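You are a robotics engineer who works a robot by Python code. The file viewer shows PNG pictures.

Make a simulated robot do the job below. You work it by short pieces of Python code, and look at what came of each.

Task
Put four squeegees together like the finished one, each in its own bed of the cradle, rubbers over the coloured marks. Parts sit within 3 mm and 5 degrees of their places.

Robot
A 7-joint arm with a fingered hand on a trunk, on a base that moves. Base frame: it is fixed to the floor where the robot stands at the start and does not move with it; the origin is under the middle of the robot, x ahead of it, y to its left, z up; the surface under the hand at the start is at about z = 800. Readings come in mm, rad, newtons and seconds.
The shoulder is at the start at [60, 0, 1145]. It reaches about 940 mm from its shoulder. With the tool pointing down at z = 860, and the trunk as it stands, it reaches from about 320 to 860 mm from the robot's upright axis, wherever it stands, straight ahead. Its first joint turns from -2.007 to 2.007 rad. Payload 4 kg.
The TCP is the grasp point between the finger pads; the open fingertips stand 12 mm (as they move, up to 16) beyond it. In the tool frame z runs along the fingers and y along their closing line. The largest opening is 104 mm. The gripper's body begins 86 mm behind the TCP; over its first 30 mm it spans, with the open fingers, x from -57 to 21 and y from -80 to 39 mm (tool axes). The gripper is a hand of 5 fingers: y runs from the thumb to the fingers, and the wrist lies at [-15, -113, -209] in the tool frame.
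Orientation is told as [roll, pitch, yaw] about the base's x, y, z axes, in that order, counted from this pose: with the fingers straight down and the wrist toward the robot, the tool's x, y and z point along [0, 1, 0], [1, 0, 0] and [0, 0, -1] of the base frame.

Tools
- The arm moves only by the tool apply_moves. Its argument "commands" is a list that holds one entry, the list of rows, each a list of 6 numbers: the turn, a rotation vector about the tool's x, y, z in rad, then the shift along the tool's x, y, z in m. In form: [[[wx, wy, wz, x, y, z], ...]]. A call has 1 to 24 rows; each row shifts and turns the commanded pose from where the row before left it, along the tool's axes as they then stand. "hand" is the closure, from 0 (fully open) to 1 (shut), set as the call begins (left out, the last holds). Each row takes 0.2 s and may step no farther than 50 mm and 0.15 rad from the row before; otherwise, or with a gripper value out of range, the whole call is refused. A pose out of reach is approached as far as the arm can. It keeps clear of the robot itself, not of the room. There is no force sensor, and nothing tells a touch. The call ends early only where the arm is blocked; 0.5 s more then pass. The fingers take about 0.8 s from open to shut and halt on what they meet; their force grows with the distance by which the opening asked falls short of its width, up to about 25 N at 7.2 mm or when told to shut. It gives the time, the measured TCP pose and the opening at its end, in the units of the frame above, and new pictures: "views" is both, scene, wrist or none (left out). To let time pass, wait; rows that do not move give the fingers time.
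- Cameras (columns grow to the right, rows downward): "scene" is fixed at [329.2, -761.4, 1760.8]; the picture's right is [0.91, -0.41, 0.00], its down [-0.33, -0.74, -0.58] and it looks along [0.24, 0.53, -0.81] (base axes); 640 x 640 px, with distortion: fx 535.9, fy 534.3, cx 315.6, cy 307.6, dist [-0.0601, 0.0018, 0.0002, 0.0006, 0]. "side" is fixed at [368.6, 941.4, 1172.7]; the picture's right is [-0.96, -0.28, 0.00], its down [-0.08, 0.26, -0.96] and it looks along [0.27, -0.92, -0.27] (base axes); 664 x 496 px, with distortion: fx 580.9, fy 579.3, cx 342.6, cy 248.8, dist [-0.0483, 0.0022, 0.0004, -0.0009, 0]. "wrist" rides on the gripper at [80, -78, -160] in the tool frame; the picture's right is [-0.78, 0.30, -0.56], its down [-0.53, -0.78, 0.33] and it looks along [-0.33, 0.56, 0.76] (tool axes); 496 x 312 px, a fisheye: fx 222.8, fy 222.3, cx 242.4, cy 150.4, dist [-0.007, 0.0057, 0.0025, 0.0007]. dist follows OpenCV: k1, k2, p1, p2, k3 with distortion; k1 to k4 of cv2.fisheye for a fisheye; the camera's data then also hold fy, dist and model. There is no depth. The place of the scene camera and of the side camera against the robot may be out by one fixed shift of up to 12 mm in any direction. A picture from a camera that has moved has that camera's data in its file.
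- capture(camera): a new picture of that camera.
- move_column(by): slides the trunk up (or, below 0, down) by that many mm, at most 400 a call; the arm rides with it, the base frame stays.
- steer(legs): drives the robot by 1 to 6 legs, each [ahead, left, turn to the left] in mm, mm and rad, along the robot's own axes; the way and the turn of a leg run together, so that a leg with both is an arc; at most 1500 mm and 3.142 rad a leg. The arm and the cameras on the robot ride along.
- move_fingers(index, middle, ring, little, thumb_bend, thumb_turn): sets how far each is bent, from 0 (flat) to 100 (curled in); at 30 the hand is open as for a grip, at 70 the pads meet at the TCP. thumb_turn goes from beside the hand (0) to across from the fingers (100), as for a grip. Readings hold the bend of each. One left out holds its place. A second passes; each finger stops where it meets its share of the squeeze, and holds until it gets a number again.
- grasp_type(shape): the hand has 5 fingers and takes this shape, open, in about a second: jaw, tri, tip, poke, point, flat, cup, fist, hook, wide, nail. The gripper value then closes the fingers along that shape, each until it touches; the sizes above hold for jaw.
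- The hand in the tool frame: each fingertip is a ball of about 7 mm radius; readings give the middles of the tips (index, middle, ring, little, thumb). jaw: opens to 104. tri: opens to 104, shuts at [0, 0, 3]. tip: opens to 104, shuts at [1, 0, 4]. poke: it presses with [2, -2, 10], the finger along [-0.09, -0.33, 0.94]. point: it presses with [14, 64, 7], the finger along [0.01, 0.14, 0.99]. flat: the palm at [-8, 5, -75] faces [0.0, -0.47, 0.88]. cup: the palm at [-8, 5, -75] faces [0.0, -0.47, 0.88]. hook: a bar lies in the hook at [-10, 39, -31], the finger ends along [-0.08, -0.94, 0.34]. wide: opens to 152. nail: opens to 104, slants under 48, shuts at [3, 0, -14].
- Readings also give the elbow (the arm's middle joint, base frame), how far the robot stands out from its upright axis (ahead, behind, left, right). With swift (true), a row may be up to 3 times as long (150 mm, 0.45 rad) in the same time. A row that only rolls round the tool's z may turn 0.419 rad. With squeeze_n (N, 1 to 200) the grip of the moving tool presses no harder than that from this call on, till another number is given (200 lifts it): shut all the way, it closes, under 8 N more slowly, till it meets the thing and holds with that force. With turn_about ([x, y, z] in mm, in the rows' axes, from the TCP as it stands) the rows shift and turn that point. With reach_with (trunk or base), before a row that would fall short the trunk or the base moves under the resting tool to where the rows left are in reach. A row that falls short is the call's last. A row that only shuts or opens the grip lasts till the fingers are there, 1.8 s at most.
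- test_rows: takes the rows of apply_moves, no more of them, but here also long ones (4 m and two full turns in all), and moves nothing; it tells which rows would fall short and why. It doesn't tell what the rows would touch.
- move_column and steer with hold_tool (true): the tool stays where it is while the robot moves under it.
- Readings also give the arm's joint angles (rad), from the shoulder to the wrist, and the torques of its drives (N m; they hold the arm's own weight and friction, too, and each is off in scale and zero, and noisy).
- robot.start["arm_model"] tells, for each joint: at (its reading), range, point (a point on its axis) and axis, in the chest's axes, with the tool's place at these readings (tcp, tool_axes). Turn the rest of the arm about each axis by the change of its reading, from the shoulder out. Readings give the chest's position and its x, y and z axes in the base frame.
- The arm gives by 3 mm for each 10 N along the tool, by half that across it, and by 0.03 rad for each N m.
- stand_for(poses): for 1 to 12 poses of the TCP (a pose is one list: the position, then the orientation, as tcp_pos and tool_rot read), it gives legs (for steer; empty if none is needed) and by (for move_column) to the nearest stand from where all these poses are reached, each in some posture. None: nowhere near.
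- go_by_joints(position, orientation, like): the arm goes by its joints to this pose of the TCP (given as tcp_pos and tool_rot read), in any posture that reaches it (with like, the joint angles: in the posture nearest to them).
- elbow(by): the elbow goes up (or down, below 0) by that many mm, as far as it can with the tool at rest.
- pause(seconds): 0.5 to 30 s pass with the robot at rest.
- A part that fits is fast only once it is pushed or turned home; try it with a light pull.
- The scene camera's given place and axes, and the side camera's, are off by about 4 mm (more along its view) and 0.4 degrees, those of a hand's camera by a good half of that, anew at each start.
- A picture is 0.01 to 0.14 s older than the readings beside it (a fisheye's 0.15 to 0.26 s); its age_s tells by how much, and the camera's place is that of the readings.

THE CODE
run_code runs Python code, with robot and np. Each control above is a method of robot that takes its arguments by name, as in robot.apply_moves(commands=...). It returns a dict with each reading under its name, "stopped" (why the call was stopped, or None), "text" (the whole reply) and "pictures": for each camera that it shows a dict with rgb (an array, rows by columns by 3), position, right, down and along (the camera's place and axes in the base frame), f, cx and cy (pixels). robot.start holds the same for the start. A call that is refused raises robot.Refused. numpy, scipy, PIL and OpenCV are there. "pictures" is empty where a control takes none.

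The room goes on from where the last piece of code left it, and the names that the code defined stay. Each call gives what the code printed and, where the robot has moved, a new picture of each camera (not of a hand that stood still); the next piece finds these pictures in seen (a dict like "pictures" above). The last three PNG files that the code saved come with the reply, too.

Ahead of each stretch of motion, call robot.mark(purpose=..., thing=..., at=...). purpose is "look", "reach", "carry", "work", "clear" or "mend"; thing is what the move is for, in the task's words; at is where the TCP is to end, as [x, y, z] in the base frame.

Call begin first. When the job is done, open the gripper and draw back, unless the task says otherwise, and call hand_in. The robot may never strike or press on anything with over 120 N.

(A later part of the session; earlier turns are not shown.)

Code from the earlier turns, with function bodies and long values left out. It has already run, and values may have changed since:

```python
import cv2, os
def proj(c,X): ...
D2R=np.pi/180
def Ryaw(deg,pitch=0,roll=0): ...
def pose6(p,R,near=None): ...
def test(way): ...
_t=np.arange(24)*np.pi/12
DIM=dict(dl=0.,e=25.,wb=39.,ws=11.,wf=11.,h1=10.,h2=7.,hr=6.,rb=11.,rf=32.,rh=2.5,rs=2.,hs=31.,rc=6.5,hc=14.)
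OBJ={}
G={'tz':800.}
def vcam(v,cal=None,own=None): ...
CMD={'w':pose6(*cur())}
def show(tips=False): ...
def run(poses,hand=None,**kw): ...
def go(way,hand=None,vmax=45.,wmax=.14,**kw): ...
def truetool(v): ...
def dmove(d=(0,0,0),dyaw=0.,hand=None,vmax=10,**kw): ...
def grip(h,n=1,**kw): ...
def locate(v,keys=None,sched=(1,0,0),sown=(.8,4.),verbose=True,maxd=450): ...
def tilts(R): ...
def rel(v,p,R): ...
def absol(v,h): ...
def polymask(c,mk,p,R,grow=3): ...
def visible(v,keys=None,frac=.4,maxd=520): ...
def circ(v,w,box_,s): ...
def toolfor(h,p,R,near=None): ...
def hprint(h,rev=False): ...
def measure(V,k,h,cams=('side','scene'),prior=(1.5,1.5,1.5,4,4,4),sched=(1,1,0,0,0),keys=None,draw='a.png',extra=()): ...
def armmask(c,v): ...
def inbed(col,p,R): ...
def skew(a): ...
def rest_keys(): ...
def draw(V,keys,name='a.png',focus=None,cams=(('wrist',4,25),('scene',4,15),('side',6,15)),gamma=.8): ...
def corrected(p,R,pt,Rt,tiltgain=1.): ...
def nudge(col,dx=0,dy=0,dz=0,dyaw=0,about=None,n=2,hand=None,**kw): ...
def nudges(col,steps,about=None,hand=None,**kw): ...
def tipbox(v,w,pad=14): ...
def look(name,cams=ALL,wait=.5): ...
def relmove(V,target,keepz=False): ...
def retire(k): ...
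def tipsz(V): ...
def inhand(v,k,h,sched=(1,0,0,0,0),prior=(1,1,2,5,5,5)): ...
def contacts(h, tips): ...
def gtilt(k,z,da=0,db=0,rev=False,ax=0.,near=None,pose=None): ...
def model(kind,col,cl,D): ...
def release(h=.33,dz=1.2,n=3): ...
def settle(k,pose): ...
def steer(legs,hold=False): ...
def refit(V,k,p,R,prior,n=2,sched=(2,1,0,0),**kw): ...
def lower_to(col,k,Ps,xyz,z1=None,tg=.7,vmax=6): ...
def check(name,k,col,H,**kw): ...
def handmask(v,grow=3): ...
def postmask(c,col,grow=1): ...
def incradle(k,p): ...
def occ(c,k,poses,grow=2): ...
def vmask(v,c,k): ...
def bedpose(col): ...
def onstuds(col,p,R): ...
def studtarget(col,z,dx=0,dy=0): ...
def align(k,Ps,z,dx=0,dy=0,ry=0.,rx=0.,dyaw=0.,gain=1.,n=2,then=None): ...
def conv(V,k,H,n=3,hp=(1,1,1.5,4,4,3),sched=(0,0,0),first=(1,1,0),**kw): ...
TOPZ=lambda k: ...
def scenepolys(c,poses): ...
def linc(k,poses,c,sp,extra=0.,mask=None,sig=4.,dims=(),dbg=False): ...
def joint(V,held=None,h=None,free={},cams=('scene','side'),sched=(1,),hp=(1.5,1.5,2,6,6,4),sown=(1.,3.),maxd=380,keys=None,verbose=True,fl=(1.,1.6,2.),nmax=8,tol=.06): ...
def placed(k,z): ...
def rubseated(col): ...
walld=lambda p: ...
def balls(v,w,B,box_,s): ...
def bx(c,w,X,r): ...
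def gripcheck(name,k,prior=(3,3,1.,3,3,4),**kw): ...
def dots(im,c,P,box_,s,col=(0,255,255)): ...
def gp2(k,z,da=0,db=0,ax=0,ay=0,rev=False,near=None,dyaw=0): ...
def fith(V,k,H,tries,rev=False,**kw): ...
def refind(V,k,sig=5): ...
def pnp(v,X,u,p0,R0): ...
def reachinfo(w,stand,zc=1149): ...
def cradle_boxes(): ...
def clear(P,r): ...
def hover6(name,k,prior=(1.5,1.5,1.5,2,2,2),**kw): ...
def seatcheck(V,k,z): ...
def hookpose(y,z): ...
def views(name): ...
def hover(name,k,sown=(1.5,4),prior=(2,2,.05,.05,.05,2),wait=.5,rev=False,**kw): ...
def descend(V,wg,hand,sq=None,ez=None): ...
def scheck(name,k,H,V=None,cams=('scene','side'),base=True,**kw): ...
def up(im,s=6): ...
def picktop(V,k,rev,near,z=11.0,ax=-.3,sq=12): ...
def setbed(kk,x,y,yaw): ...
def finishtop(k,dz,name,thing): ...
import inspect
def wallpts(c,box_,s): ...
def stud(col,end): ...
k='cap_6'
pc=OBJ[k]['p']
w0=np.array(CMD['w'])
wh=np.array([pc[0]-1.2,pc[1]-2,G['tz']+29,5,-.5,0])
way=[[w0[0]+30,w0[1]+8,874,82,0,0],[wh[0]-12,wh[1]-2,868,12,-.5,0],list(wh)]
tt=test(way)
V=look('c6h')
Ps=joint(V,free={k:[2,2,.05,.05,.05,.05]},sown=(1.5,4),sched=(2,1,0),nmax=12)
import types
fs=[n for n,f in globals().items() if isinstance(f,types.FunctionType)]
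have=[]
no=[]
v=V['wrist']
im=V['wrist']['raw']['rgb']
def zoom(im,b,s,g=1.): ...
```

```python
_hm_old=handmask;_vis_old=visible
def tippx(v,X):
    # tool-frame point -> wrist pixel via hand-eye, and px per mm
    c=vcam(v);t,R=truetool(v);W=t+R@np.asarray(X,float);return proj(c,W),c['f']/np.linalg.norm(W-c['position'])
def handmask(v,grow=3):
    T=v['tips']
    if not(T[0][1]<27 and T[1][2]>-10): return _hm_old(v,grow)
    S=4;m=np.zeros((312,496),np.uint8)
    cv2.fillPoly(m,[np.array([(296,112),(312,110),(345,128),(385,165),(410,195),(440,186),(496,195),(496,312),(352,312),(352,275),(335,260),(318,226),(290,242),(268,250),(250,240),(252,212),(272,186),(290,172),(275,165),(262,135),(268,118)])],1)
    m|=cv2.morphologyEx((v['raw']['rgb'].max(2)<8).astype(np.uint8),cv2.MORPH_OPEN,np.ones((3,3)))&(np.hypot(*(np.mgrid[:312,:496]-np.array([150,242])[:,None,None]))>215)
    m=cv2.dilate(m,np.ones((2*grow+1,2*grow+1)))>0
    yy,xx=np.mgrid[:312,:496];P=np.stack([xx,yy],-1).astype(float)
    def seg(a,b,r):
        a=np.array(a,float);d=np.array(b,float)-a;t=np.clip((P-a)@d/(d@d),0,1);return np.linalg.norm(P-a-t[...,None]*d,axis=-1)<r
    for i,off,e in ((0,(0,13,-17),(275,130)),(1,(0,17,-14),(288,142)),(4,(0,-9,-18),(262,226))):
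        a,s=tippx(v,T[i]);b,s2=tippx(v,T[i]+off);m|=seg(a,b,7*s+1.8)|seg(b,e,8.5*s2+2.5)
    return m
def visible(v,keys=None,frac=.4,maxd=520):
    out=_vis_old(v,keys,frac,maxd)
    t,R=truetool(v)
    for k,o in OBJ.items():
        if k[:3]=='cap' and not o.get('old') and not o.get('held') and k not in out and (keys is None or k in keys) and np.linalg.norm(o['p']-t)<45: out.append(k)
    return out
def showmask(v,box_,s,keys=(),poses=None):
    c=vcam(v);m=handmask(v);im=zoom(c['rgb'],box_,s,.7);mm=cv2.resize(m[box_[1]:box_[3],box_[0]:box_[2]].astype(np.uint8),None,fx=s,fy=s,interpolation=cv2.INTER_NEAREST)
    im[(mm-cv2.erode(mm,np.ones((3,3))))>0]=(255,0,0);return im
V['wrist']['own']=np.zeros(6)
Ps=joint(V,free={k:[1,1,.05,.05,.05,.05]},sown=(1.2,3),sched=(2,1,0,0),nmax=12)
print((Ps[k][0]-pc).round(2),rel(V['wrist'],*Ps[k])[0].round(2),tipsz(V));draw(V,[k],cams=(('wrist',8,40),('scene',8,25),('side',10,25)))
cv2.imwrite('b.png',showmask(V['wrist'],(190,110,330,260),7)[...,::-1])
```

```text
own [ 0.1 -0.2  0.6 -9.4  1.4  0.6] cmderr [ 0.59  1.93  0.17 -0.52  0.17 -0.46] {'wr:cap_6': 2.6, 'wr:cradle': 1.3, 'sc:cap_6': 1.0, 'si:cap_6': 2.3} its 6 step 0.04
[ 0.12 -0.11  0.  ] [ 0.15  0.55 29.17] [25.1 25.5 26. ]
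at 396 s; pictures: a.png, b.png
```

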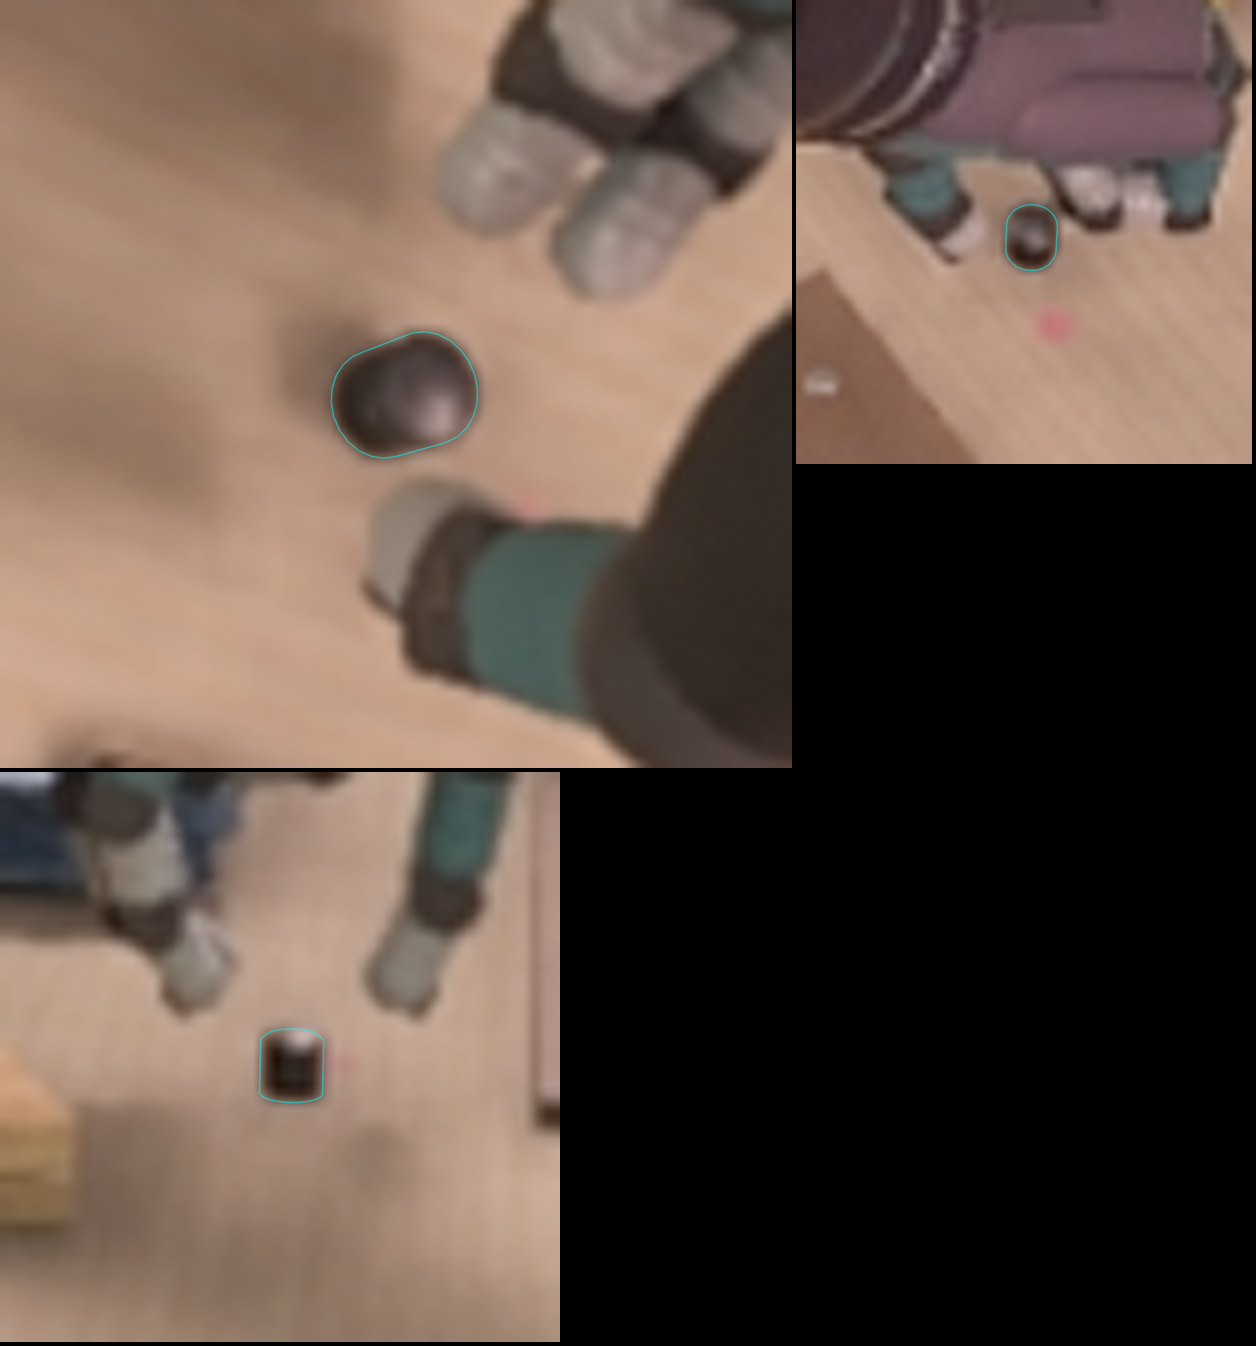

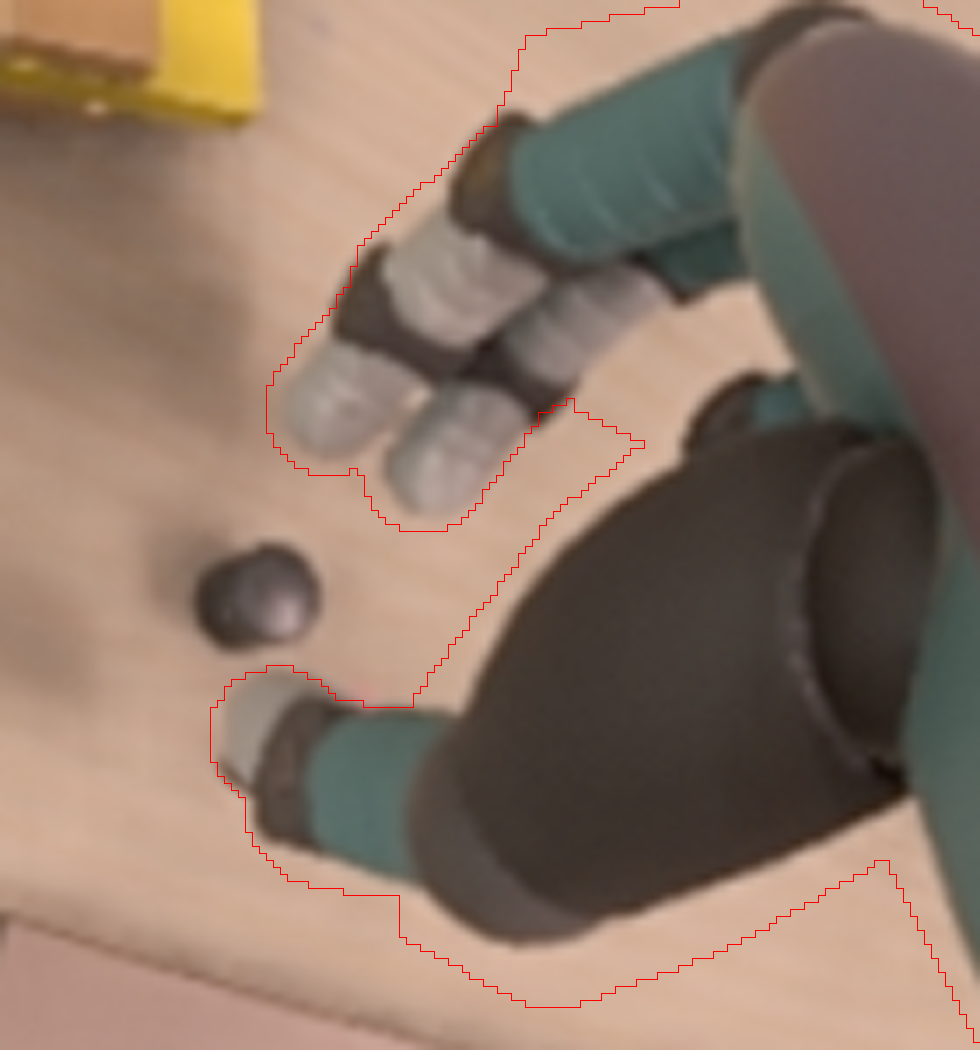

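```python
settle(k,Ps[k])
def capdown(V,k,zt=12.3,xy=(0.2,0.4),ax=-.4):
    t,R=truetool(V['wrist']);w=np.array(pose6(t,R,CMD['w'][3]));Rg=Ryaw(w[3],ax,0)
    wg=np.array(pose6(OBJ[k]['p']-Rg@[xy[0],xy[1],zt],Rg,w[3]));descend(V,wg,None);return wg
wg=capdown(V,k)
r=grip(1,squeeze_n=12);show(True)
V=look('c6g',wait=0)
Ps=joint(V,free={k:[1,1,.1,2,2,.05]},sown=(1.2,3),sched=(2,1,0,0),nmax=12)
H=rel(V['wrist'],*Ps[k]);print((Ps[k][0]-pc).round(2),H[0].round(2),tilts(Ps[k][1]),tipsz(V));draw(V,[k],cams=(('wrist',10,30),('scene',8,25),('side',12,20)))
```

```text
t 398.8 tcp [608.2, -222.3, 812.4, 4.35, -0.57, 0.46] err [1.06, 3.47, -1.19, -0.65, -0.0, -0.0] width 6.6 q [0.75, 0.94, 0.3, 1.96, -0.6, -0.31, -0.09] chest [109.2, -77.2, 1145.2]
  bend [70.0, 69.0, 97.0, 98.0, 67.0, 100.0] tips [[8.9, 7.8, 3.5], [-9.4, 9.2, 3.9], [-25.5, -6.8, -59.6], [-35.8, -8.3, -65.2], [0.7, -10.9, 2.3]] tau [-1.23, -15.67, 1.14, -4.41, -0.16, -1.1, -0.31]
own [-0.6  2.8  4.2 -5.8 -1.2 -0. ] cmderr [-1.63  4.52  5.35 -0.62 -0.03 -0.25] {'wr:cradle': 1.9, 'wr:cap_6': 0.8, 'sc:cap_6': 1.3, 'si:cap_6': 1.2} its 11 step 0.06
[ 0.81 -0.93  0.03] [-3.49  2.95 17.47] [-0.12  0.16] [14.1 13.6 15.1]
at 399 s; pictures: scene, wrist, side, a.png
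```

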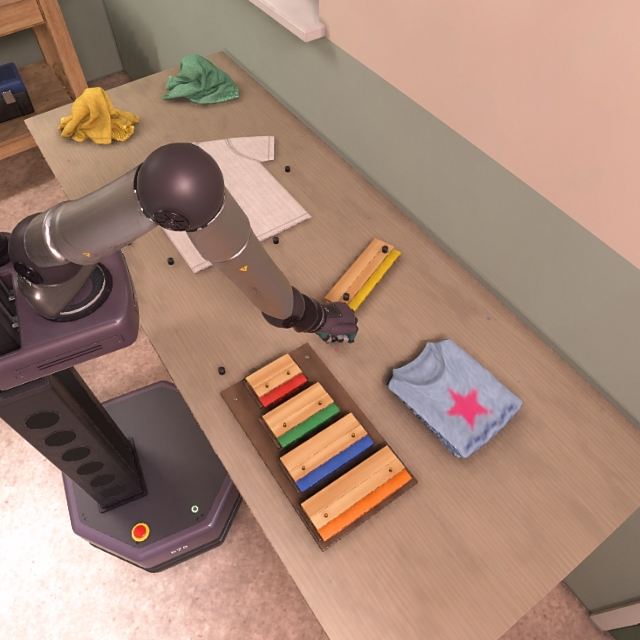

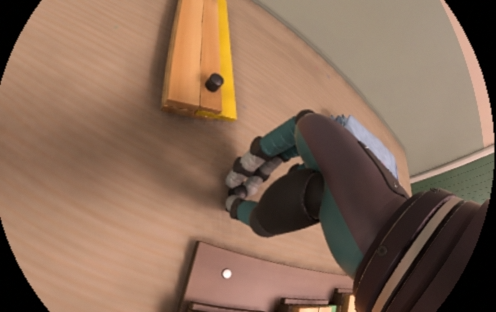

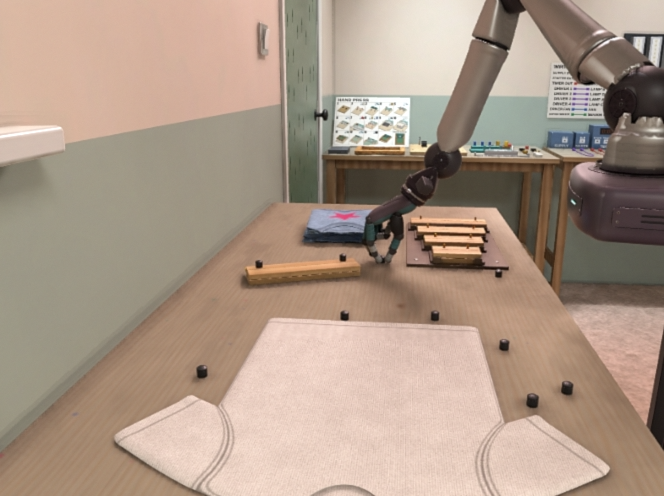

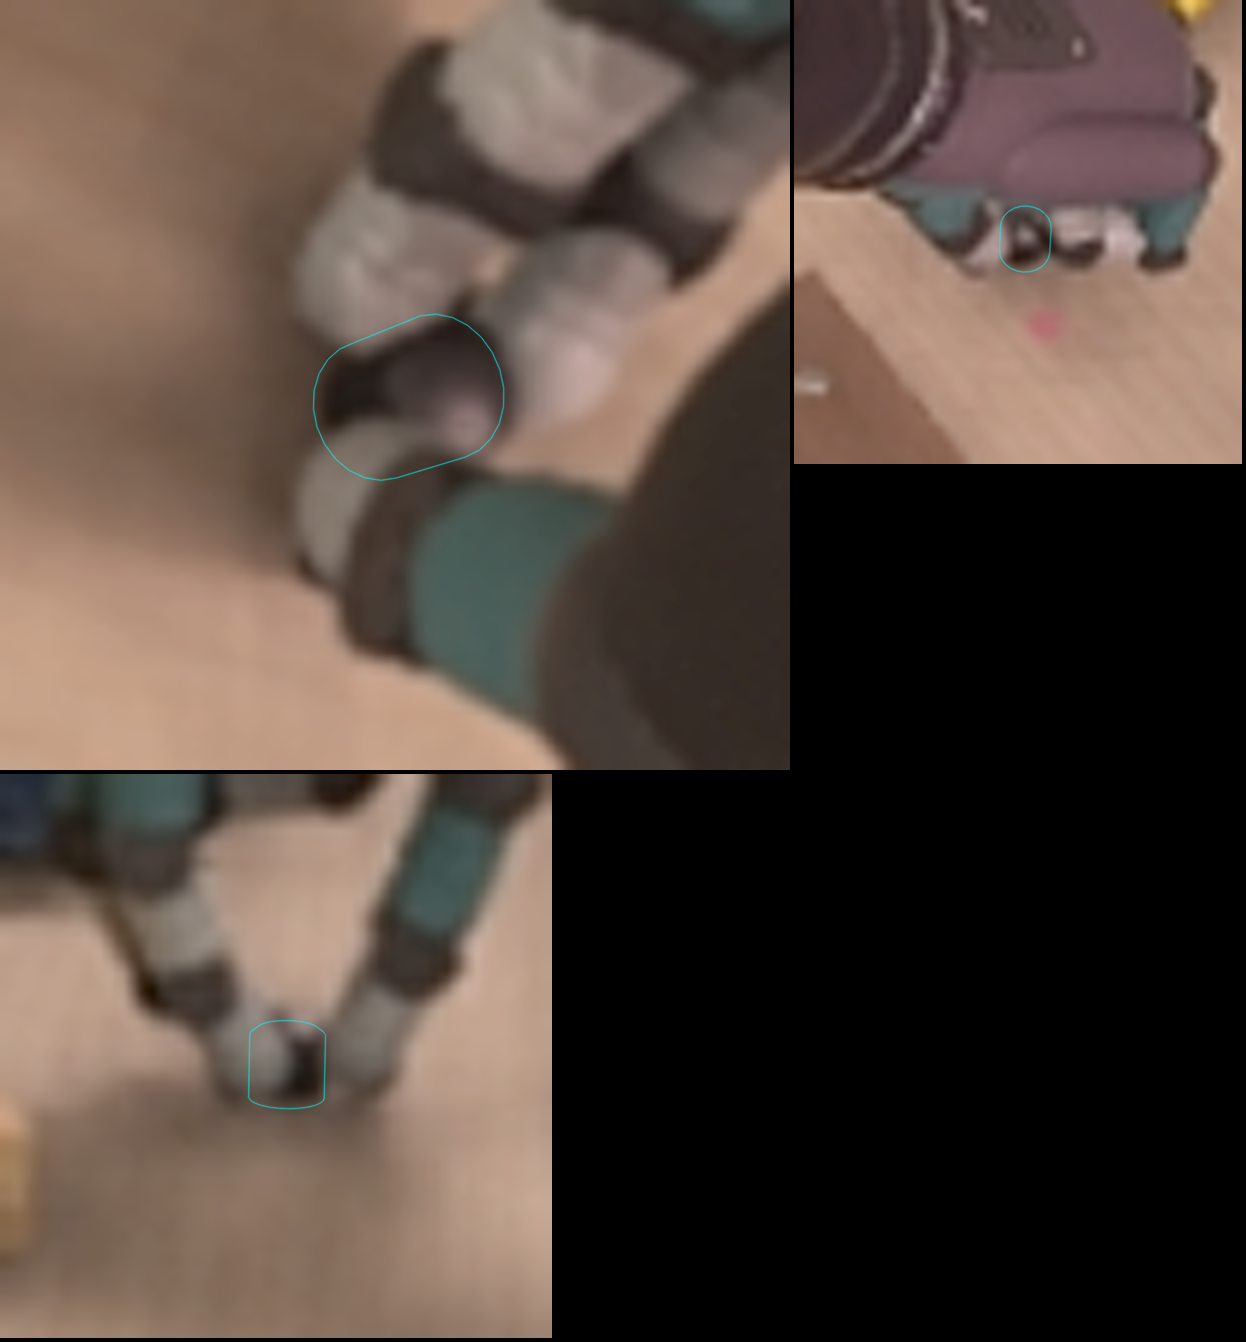

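```python
from scipy.ndimage import map_coordinates
from scipy.spatial import ConvexHull
def toolcam(v):
    c=dict(vcam(v));t,R=truetool(v)
    c['position']=R.T@(c['position']-t)
    for a in ('right','down','along'): c[a]=R.T@c[a]
    return c
def capcontour(c,p,ax,n=72):
    ax=np.array(ax,float);ax/=np.linalg.norm(ax);a=np.cross(ax,[0,1,0]);a/=np.linalg.norm(a);b=np.cross(ax,a)
    t=np.linspace(0,2*np.pi,120,endpoint=False);ring=np.cos(t)[:,None]*a+np.sin(t)[:,None]*b
    X=np.vstack([p+r*ring+z*ax for r,z in ((DIM['rc'],0),(DIM['rc'],DIM['hc']-1),(DIM['rc']-1.2,DIM['hc']))])
    u=proj(c,X);return u
def support(u,ang):
    n=np.stack([np.cos(ang),np.sin(ang)],-1);i=(u@n.T).argmax(0);return u[i],n
def edges(im,pts,nrm,rad=2.):
    L=im.astype(float)@[.4,.45,.15];s=np.arange(-rad-1,rad+1.01,.1);out=[]
    for p,n in zip(pts,nrm):
        q=p+s[:,None]*n;f=map_coordinates(L,[q[:,1],q[:,0]],order=3,mode='nearest');g=np.gradient(f,s);g[np.abs(s)>rad]=0
        j=g.argmax();w=np.clip(g-.5*g[j],0,None)*(np.abs(s-s[j])<1.2);out.append(((w*s).sum()/max(w.sum(),1e-9),g[j]))
    return np.array(out)
def circum(T):
    P=np.array(T)[[0,1,4],:2];A=2*(P[1:]-P[0]);b=(P[1:]**2).sum(1)-(P[0]**2).sum();c=np.linalg.solve(A,b);return c,np.linalg.norm(P[0]-c)
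# calibrate the edge offsets on the free cap at hover
vh=views('c6h')['wrist'];ch=toolcam(vh);ph=np.array([0.15,0.55,29.17])
ang=np.arange(0,360,10)*D2R
pts,nr=support(capcontour(ch,ph,[0,0,-1]),ang);e=edges(vh['raw']['rgb'],pts,nr);print(np.c_[np.arange(0,360,10),e].round(2).tolist())
v=V['wrist'];ct=toolcam(v);p0=np.array([-.7,.3,11.6])
pts,nr=support(capcontour(ct,p0,[0,0,-1]),ang);e=edges(v['raw']['rgb'],pts,nr);print(np.c_[np.arange(0,360,10),e].round(2).tolist())
def showcap(v,p,ax=(0,0,-1),pts=None,s=22,b=(218,170,258,210)):
    im=zoom(v['raw']['rgb'],b,s,.6);u=capcontour(toolcam(v),np.array(p,float),ax);u=u[ConvexHull(u).vertices]
    cv2.polylines(im,[((u-b[:2]+.5)*s-.5).round().astype(np.int32)],True,(0,255,255),1)
    for q in ([] if pts is None else pts): cv2.circle(im,tuple(int(z) for z in ((q-b[:2]+.5)*s-.5).round()),3,(255,0,0),-1)
    return im
cv2.imwrite('a.png',showcap(v,p0,pts=pts+nr*e[:,:1])[...,::-1]);print(circum(v['tips']))
```

```text
[[0.0, 0.28, 45.63], [10.0, 0.42, 44.96], [20.0, 0.54, 38.19], [30.0, 0.46, 31.35], [40.0, 0.63, 28.97], [50.0, 0.7, 26.49], [60.0, 0.72, 24.98], [70.0, 0.94, 20.59], [80.0, 0.04, 40.97], [90.0, 0.03, 43.91], [100.0, 0.07, 45.99], [110.0, 0.12, 44.52], [120.0, 0.03, 46.89], [130.0, -0.13, 47.99], [140.0, -0.12, 47.87], [150.0, -0.02, 45.14], [160.0, -0.24, 43.02], [170.0, -0.34, 34.61], [180.0, -0.35, 30.47], [190.0, -0.45, 33.12], [200.0, -0.37, 33.99], [210.0, -0.22, 27.76], [220.0, -0.31, 25.55], [230.0, -0.35, 25.41], [240.0, -0.42, 26.21], [250.0, 0.01, 50.06], [260.0, 0.09, 55.47], [270.0, -0.0, 58.91], [280.0, 0.01, 56.45], [290.0, 0.1, 53.08], [300.0, -0.02, 52.14], [310.0, -0.0, 57.74], [320.0, 0.1, 52.97], [330.0, 0.08, 48.61], [340.0, 0.27, 46.15], [350.0, 0.33, 51.33]]
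[[0.0, 0.96, 28.44], [10.0, 0.92, 29.76], [20.0, 1.08, 33.66], [30.0, 1.03, 28.1], [40.0, 1.0, 27.47], [50.0, 0.91, 16.79], [60.0, 0.0, 0.0], [70.0, 1.9, 3.27], [80.0, 1.7, 1.81], [90.0, 0.0, 0.0], [100.0, -2.0, 0.2], [110.0, -1.71, 4.81], [120.0, 0.54, 5.18], [130.0, 1.41, 5.05], [140.0, -1.56, 3.22], [150.0, -1.44, 2.91], [160.0, -0.92, 13.05], [170.0, -0.88, 20.64], [180.0, -0.91, 17.92], [190.0, -0.89, 18.55], [200.0, -0.79, 17.38], [210.0, -0.93, 14.71], [220.0, -0.97, 11.31], [230.0, -0.39, 12.58], [240.0, -0.44, 19.81], [250.0, -1.16, 43.61], [260.0, -1.06, 42.88], [270.0, -0.91, 42.54], [280.0, -0.75, 30.19], [290.0, 1.63, 19.04], [300.0, 0.31, 23.67], [310.0, 0.66, 29.58], [320.0, 0.81, 26.96], [330.0, 0.75, 30.42], [340.0, 0.48, 26.89], [350.0, 0.75, 31.64]]
(array([-0.8299853 ,  0.91876361]), np.float64(11.917383446005791))
at 399 s; pictures: a.png
```

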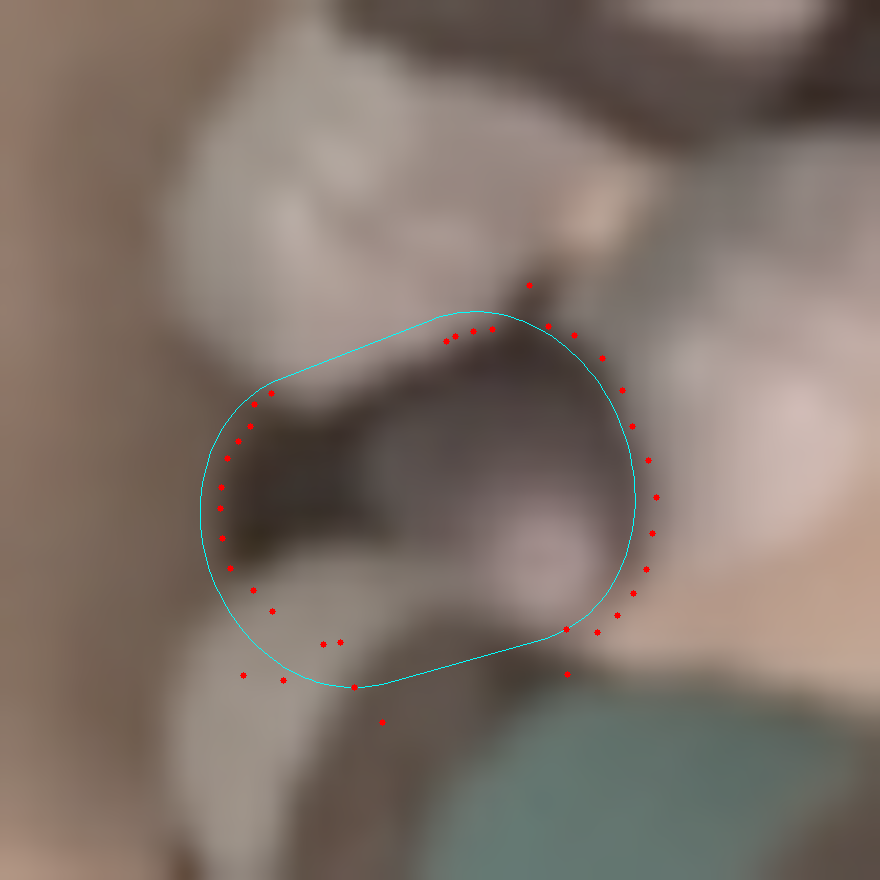

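```python
_,_n=support(capcontour(ch,ph,[0,0,-1]),ang)
EREF=edges(vh['raw']['rgb'],*support(capcontour(ch,ph,[0,0,-1]),ang))[:,0]
SEL=np.array([32,33,34,35,0,1,2,3,4,17,18,19,20])
def capin(v,z,sz=.6,p0=None,stip=.7,kref=.5,verbose=True):
    c=toolcam(v);cc,rr=circum(v['tips']);p=np.r_[cc+[0,-.3],z] if p0 is None else np.array(p0,float)
    for it in range(5):
        pts,nr=support(capcontour(c,p,[0,0,-1]),ang[SEL]);e=edges(v['raw']['rgb'],pts,nr);d=e[:,0]-kref*EREF[SEL];w=(e[:,1]>7)/.35
        J=np.stack([(proj(c,p+[0,0,-6]+np.eye(3)[i])-proj(c,p+[0,0,-6])) for i in range(3)],-1);A=nr@J
        res=d-A@np.linalg.lstsq(A*w[:,None],d*w,rcond=1e-3)[0];w=w/np.sqrt(1+(res/.5)**2)
        x=np.linalg.lstsq(np.vstack([A*w[:,None],np.diag([1/stip,1/stip,1/sz])]),np.r_[d*w,(cc-p[:2])/stip,(z-p[2])/sz],rcond=None)[0];p=p+x
    if verbose: print('cap in hand',p.round(2),'tips',cc.round(2),round(rr,2),'res',(d-A@x).round(1).tolist())
    return p
hc=capin(V['wrist'],11.6)
retire(k)
col,end='r',-1;ps=stud(col,end);zt=ps[2]+DIM['ht']
Rg=Ryaw(4.4,-.4,0);wt=np.array(pose6(np.r_[ps[:2],zt+18]-Rg@hc,Rg,5))-[-.5,2.5,0,-.6,0,-.3]
robot.mark(purpose='carry',thing='cap',at=[float(wt[0]),float(wt[1]),float(zt-9+hc[2])])
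w0=np.array(CMD['w'])
way=[list(w0+[0,0,18,0,0,0]),[w0[0]-30,w0[1]-12,874,*w0[3:]],[wt[0]+10,wt[1]+4,874,*wt[3:]],list(wt)]
go(way,vmax=30)
V=look('c6a');show(True);hc2=capin(V['wrist'],hc[2])
cv2.imwrite('b.png',showcap(V['wrist'],hc2,s=14,b=(195,160,265,225))[...,::-1])
Ps=joint(V,free={'top_r':[1,1,1,1,1,1],'base_r':[1,1,.05,.05,.05,1]},sched=(2,1,0),nmax=12,keys=['top_r','base_r','rub_r','top_g','rub_g','base_g'])
print(inbed('r',*Ps['top_r']),inbed('r',*Ps['base_r']));draw(V,['top_r','base_r'],cams=(('wrist',6,20),('scene',6,10),('side',10,15)))
```

```text
cap in hand [-1.35  0.62 11.51] tips [-0.83  0.92] 11.92 res [0.2, 0.0, -0.3, -0.1, 0.1, -0.0, 0.1, 0.2, 0.1, 0.0, 0.0, 0.1, 0.1]
t 401.7 tcp [482.4, -272.1, 869.0, 4.41, -0.17, 0.46] err [-0.97, 4.48, -0.1, -0.59, 0.23, 0.16] width 4.9 q [1.34, 0.77, 0.56, 2.23, -0.99, -0.21, -0.05] chest [107.7, -76.6, 1144.9]
  bend [69.0, 70.0, 100.0, 100.0, 67.0, 100.0] tips [[8.1, 7.9, 3.8], [-9.9, 8.3, 2.4], [-25.2, -5.2, -66.1], [-37.3, -4.5, -71.1], [-0.3, -10.6, 2.7]] tau [-1.04, -12.31, 1.83, -3.74, -0.14, -1.09, -0.31]
cap in hand [-0.87  1.53 11.36] tips [-1.06  0.9 ] 11.53 res [0.3, -0.1, -0.0, 0.0, -0.0, 0.0, 0.3, 0.0, -0.3, -0.0, 0.1, 0.2, 0.3]
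own [ 1.4 -0.3  0.8 -0.8 -1.4  2.1] cmderr [-1.17  3.93 -0.81 -0.45  0.18  0.02] {'wr:top_r': 2.3, 'wr:top_g': 1.4, 'wr:rub_r': 3.6, 'wr:rub_g': 2.7, 'wr:base_g': 2.7, 'wr:base_r': 1.4, 'sc:top_r': 1.7, 'sc:base_r': 0.1, 'si:top_r': 5.9, 'si:base_r': 3.8} its 14 step 0.11
(array([-0.26,  0.46, 11.16]), array([0.05, 0.24, 0.76])) (array([0.  , 0.39, 0.  ]), array([-0. , -0. ,  0.7]))
at 402 s; pictures: scene, wrist, side, b.png, a.png
```

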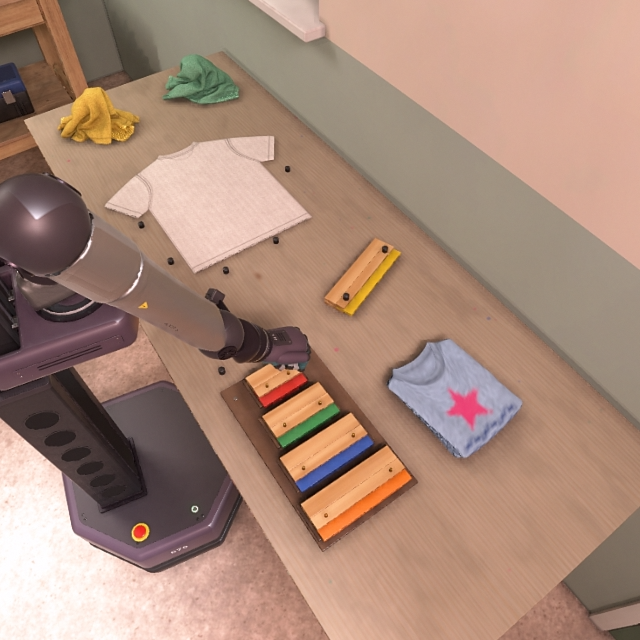

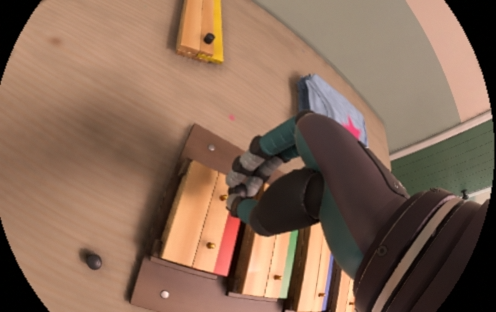

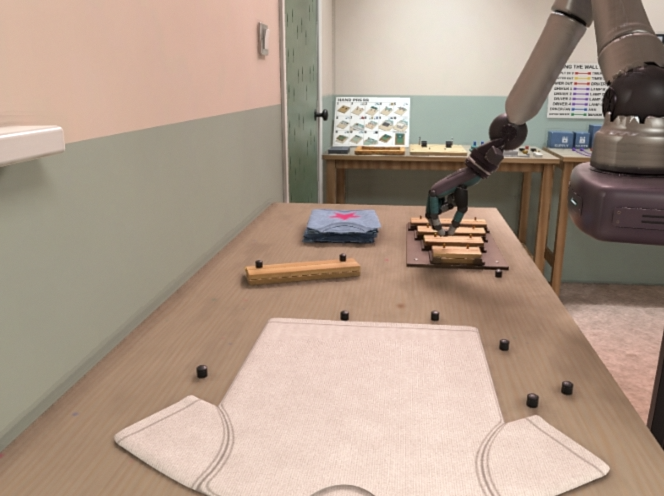

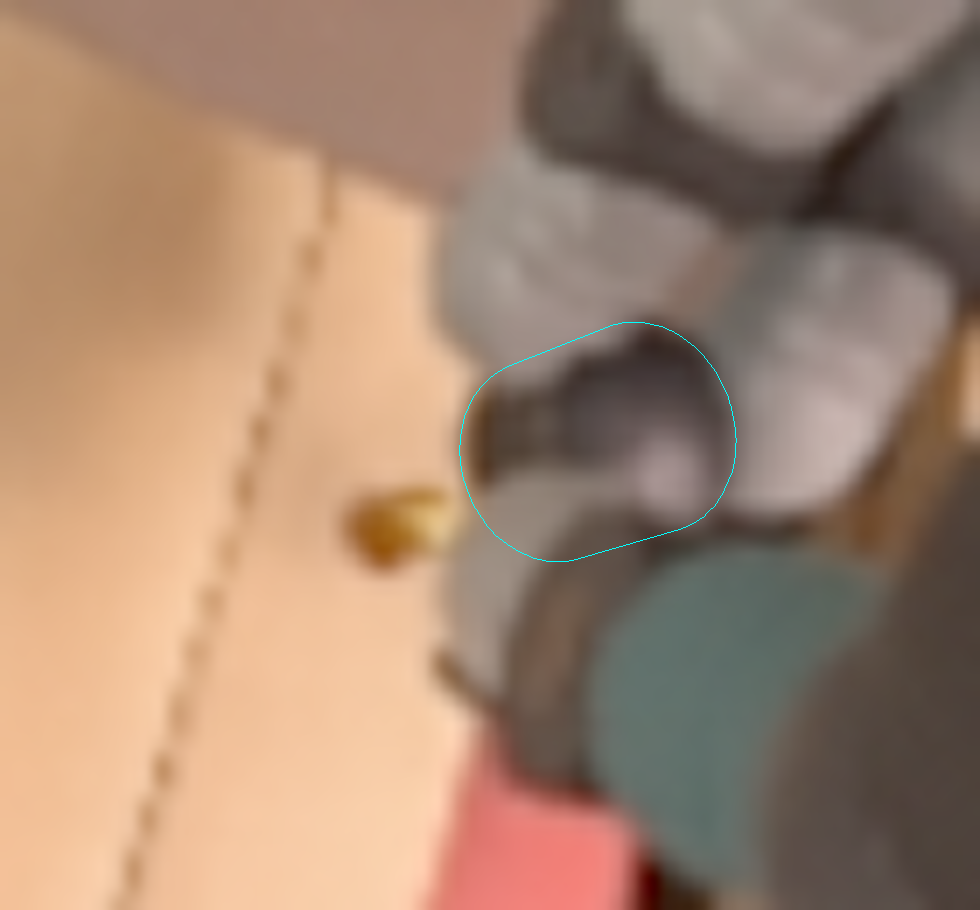

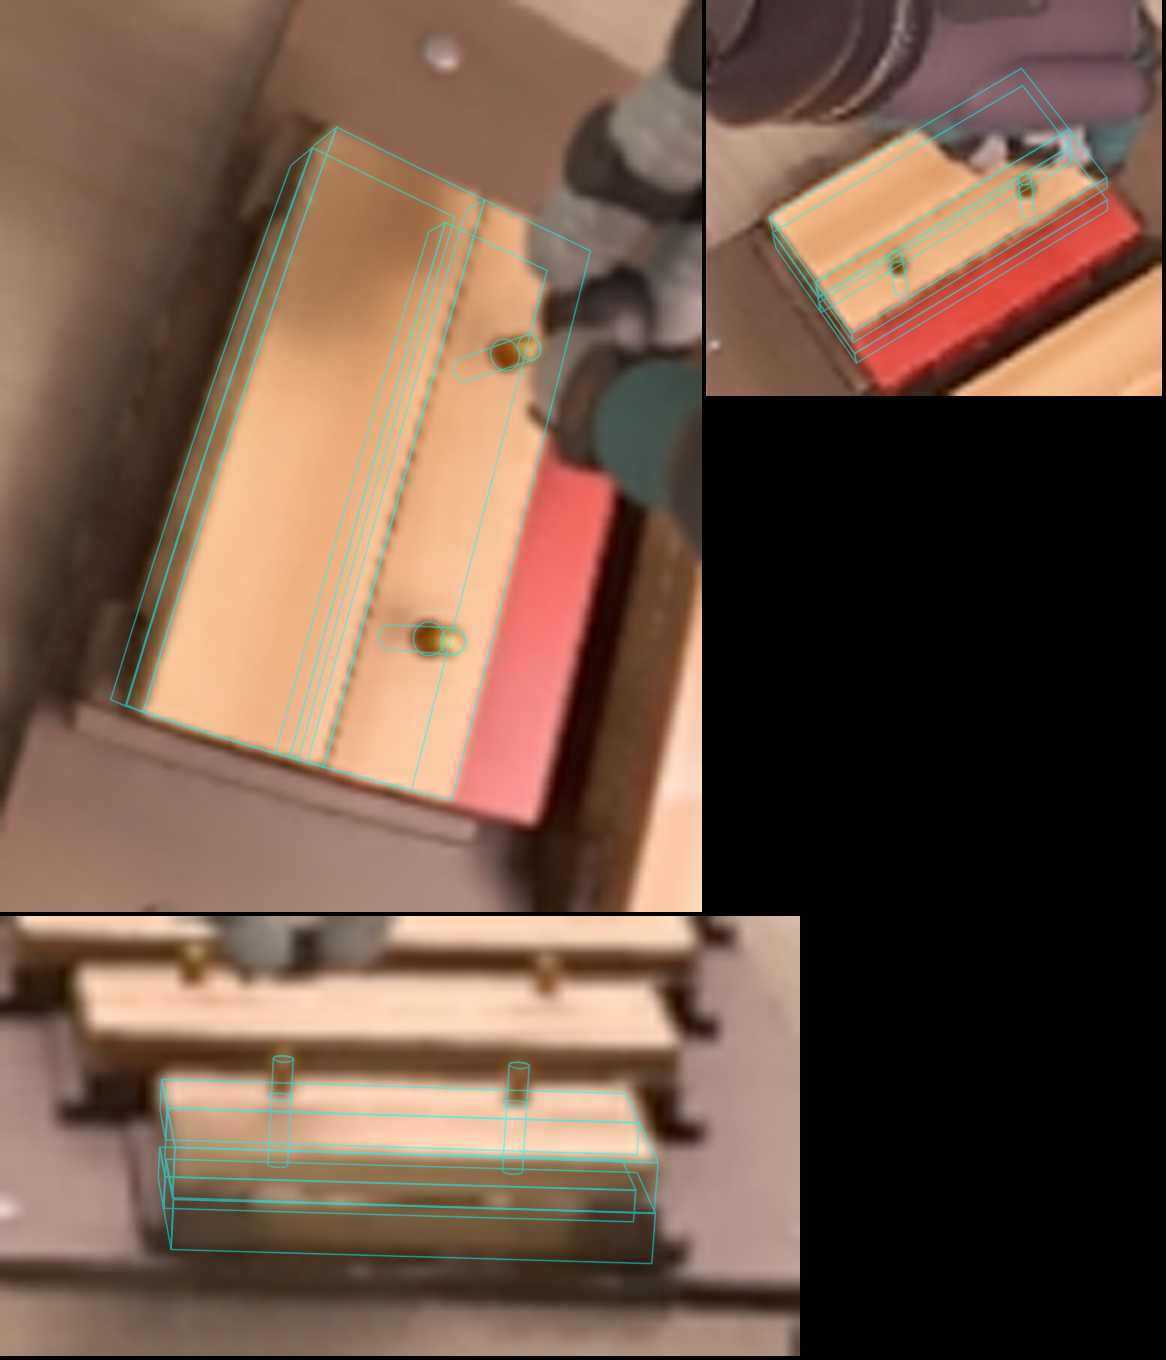

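```python
for kk in ('base_r','top_r'): settle(kk,Ps[kk])
def capoff(V,hc,col,end):
    t,R=truetool(V['wrist']);p=t+R@hc;ps=stud(col,end);return p-ps-[0,0,DIM['ht']]
def near_keys(col):
    i='rgbo'.index(col);return [a+'_'+c for c in 'rgbo'[max(0,i-1):i+2] for a in ('top','rub','base')]
def capcheck(name,hc,col,end,V=None,free=False,wait=.5,sz=.4,cams=('scene','side')):
    V=V or look(name,wait=wait);show(True);hc=capin(V['wrist'],hc[2],sz=sz)
    fr={'top_'+col:[.6,.6,.3,.3,.3,.6],'base_'+col:[.6,.6,.05,.05,.05,.6]} if free else {}
    Ps=joint(V,free=fr,sched=(2,1,0,0),nmax=12,keys=near_keys(col),cams=cams if free else ())
    if free:
        for kk in fr: print(kk,inbed(col,*Ps[kk]));settle(kk,Ps[kk])
    d=capoff(V,hc,col,end);print('cap over stud tip',d.round(2))
    v=V['wrist'];b=(200,165,260,220);s=14;im=showcap(v,hc,s=s,b=b);c=vcam(v);ps=stud(col,end)
    for z,r in ((22.3,DIM['rh']),(DIM['hs'],DIM['rs'])):
        u=proj(c,ps+[0,0,z]+r*np.c_[np.cos(_t),np.sin(_t),0*_t]);cv2.polylines(im,[((u-b[:2]+.5)*s-.5).round().astype(np.int32)],True,(0,255,0),1)
    cs=vcam(V['side']);u=proj(cs,ps+[0,0,33]).round().astype(int);b2=(u[0]-17,u[1]-19,u[0]+18,u[1]+16);s2=22;im2=zoom(cs['rgb'],b2,s2,.7)
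    t,R=truetool(v);u=capcontour(cs,t+R@hc,-R[:,2]);u=u[ConvexHull(u).vertices];cv2.polylines(im2,[((u-b2[:2]+.5)*s2-.5).round().astype(np.int32)],True,(0,255,255),1)
    u=proj(cs,ps+np.array([[2.1,0,22.3],[2.1,0,31],[-2.1,0,31],[-2.1,0,22.3]]));cv2.polylines(im2,[((u-b2[:2]+.5)*s2-.5).round().astype(np.int32)],True,(0,255,0),1)
    cv2.imwrite('a.png',np.hstack([im,im2])[...,::-1]);return V,hc,d
def wmove(steps,hand=None,**kw):
    w=np.array(CMD['w']);return run([(w[:3]+np.array(s,float),Ryaw(*w[3:])) for s in steps],hand,**kw)
hc=hc2;d=capoff(V,hc,col,end);print(d.round(2))
dz=2.0-d[2];g=-d[:2]*.9
wmove([(*g*.6,dz*.2),(*g,dz*.55),(*g,dz*.85),(*g,dz)])
V,hc,d=capcheck('c6b',hc,col,end)
```

```text
[-0.31  1.76 17.34]
t 403.4 tcp [484.0, -275.1, 853.8, 4.41, -0.17, 0.46] err [0.35, 3.07, 0.04, -0.59, 0.23, 0.16] width 4.9 q [1.29, 0.81, 0.5, 2.22, -0.96, -0.26, -0.09] chest [107.8, -76.7, 1144.9]
  bend [69.0, 70.0, 100.0, 100.0, 67.0, 100.0] tips [[8.1, 7.9, 3.8], [-8.3, 7.9, 2.9], [-25.2, -5.2, -66.1], [-37.3, -4.5, -71.1], [-0.3, -10.6, 2.7]] tau [-0.97, -13.17, 1.66, -3.5, -0.18, -1.05, -0.33]
cap in hand [-1.14  1.   11.11] tips [-0.1   0.47] 11.07 res [0.3, 0.1, 0.1, -0.3, 0.5, 0.4, 0.3, 0.3, -0.1, 2.0, -0.0, 0.1, 0.4]
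own [ 0.2 -0.6 -0.1 -2.4 -1.2  3.3] cmderr [-1.28  3.5  -0.42 -0.42  0.22  0.06] {'wr:top_r': 3.1, 'wr:top_g': 2.6, 'wr:rub_r': 4.0, 'wr:rub_g': 1.5, 'wr:base_g': 2.7, 'wr:base_r': 3.2} its 4 step 0.0
cap over stud tip [-0.66 -0.57  2.64]
at 403 s; pictures: scene, wrist, side, a.png
```

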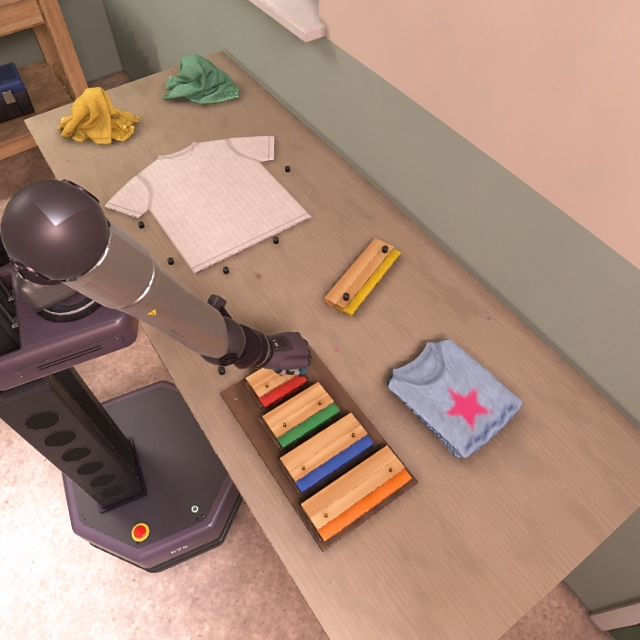

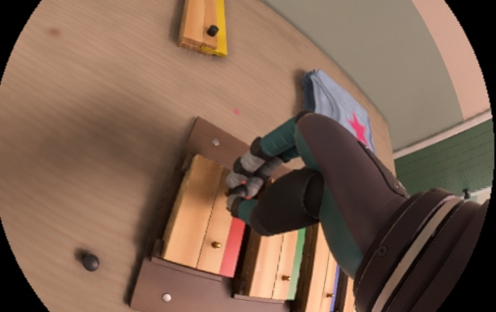

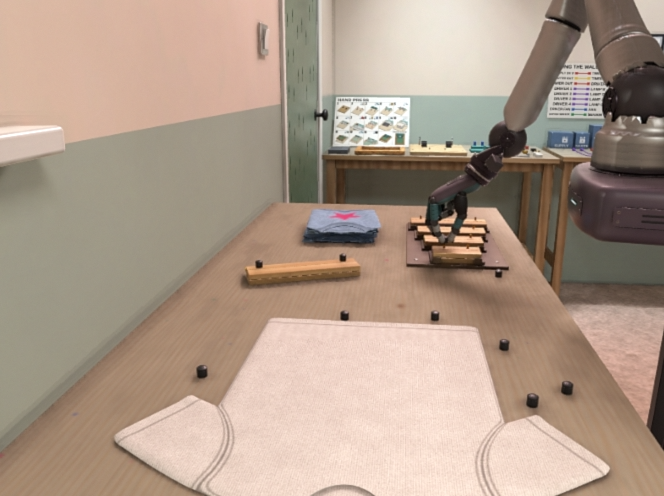

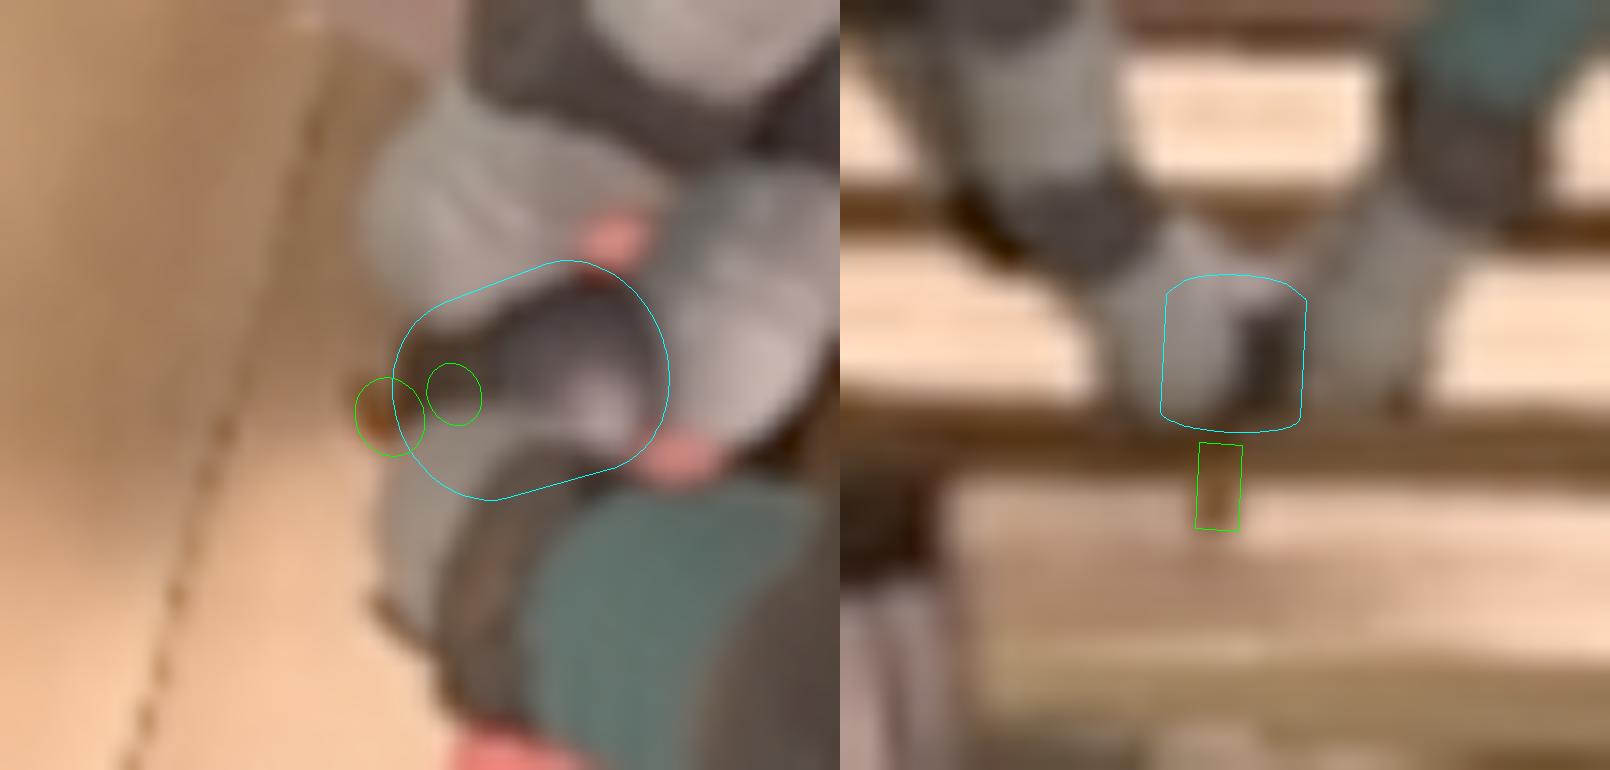

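```python
g=-d[:2]*.8
wmove([(*g,-.8),(*g,-2),(*g,-3.2),(*g,-4.5),(*g,-6)])
V,hc,d=capcheck('c6c',hc,col,end,sz=1.0)
```

```text
t 405.5 tcp [484.1, -274.3, 848.7, 4.41, -0.17, 0.46] err [-0.08, 3.41, 0.94, -0.59, 0.23, 0.16] width 5.4 q [1.26, 0.82, 0.47, 2.21, -0.94, -0.28, -0.11] chest [107.7, -76.7, 1144.9]
  bend [70.0, 68.0, 100.0, 100.0, 67.0, 100.0] tips [[8.8, 6.6, 4.0], [-9.2, 10.1, 4.2], [-25.2, -5.2, -66.1], [-37.3, -4.5, -71.1], [-0.3, -10.6, 2.7]] tau [-1.28, -12.97, 1.88, -3.35, -0.18, -1.17, -0.3]
cap in hand [-1.55  1.22 11.06] tips [-1.61  1.1 ] 11.77 res [0.1, 0.1, -0.1, 0.3, 0.3, 0.4, 0.3, 0.1, 0.0, 0.6, 0.3, 0.5, 0.5]
own [-0.1  0.3 -0.2  0.5 -1.6  1.8] cmderr [-0.71  3.6   0.13 -0.4   0.11  0.05] {'wr:top_r': 3.4, 'wr:top_g': 0.9, 'wr:rub_r': 1.9, 'wr:rub_g': 2.0, 'wr:base_g': 3.4, 'wr:base_r': 1.6} its 6 step 0.0
cap over stud tip [ 0.71 -0.39 -2.76]
at 406 s; pictures: scene, wrist, side, a.png
```

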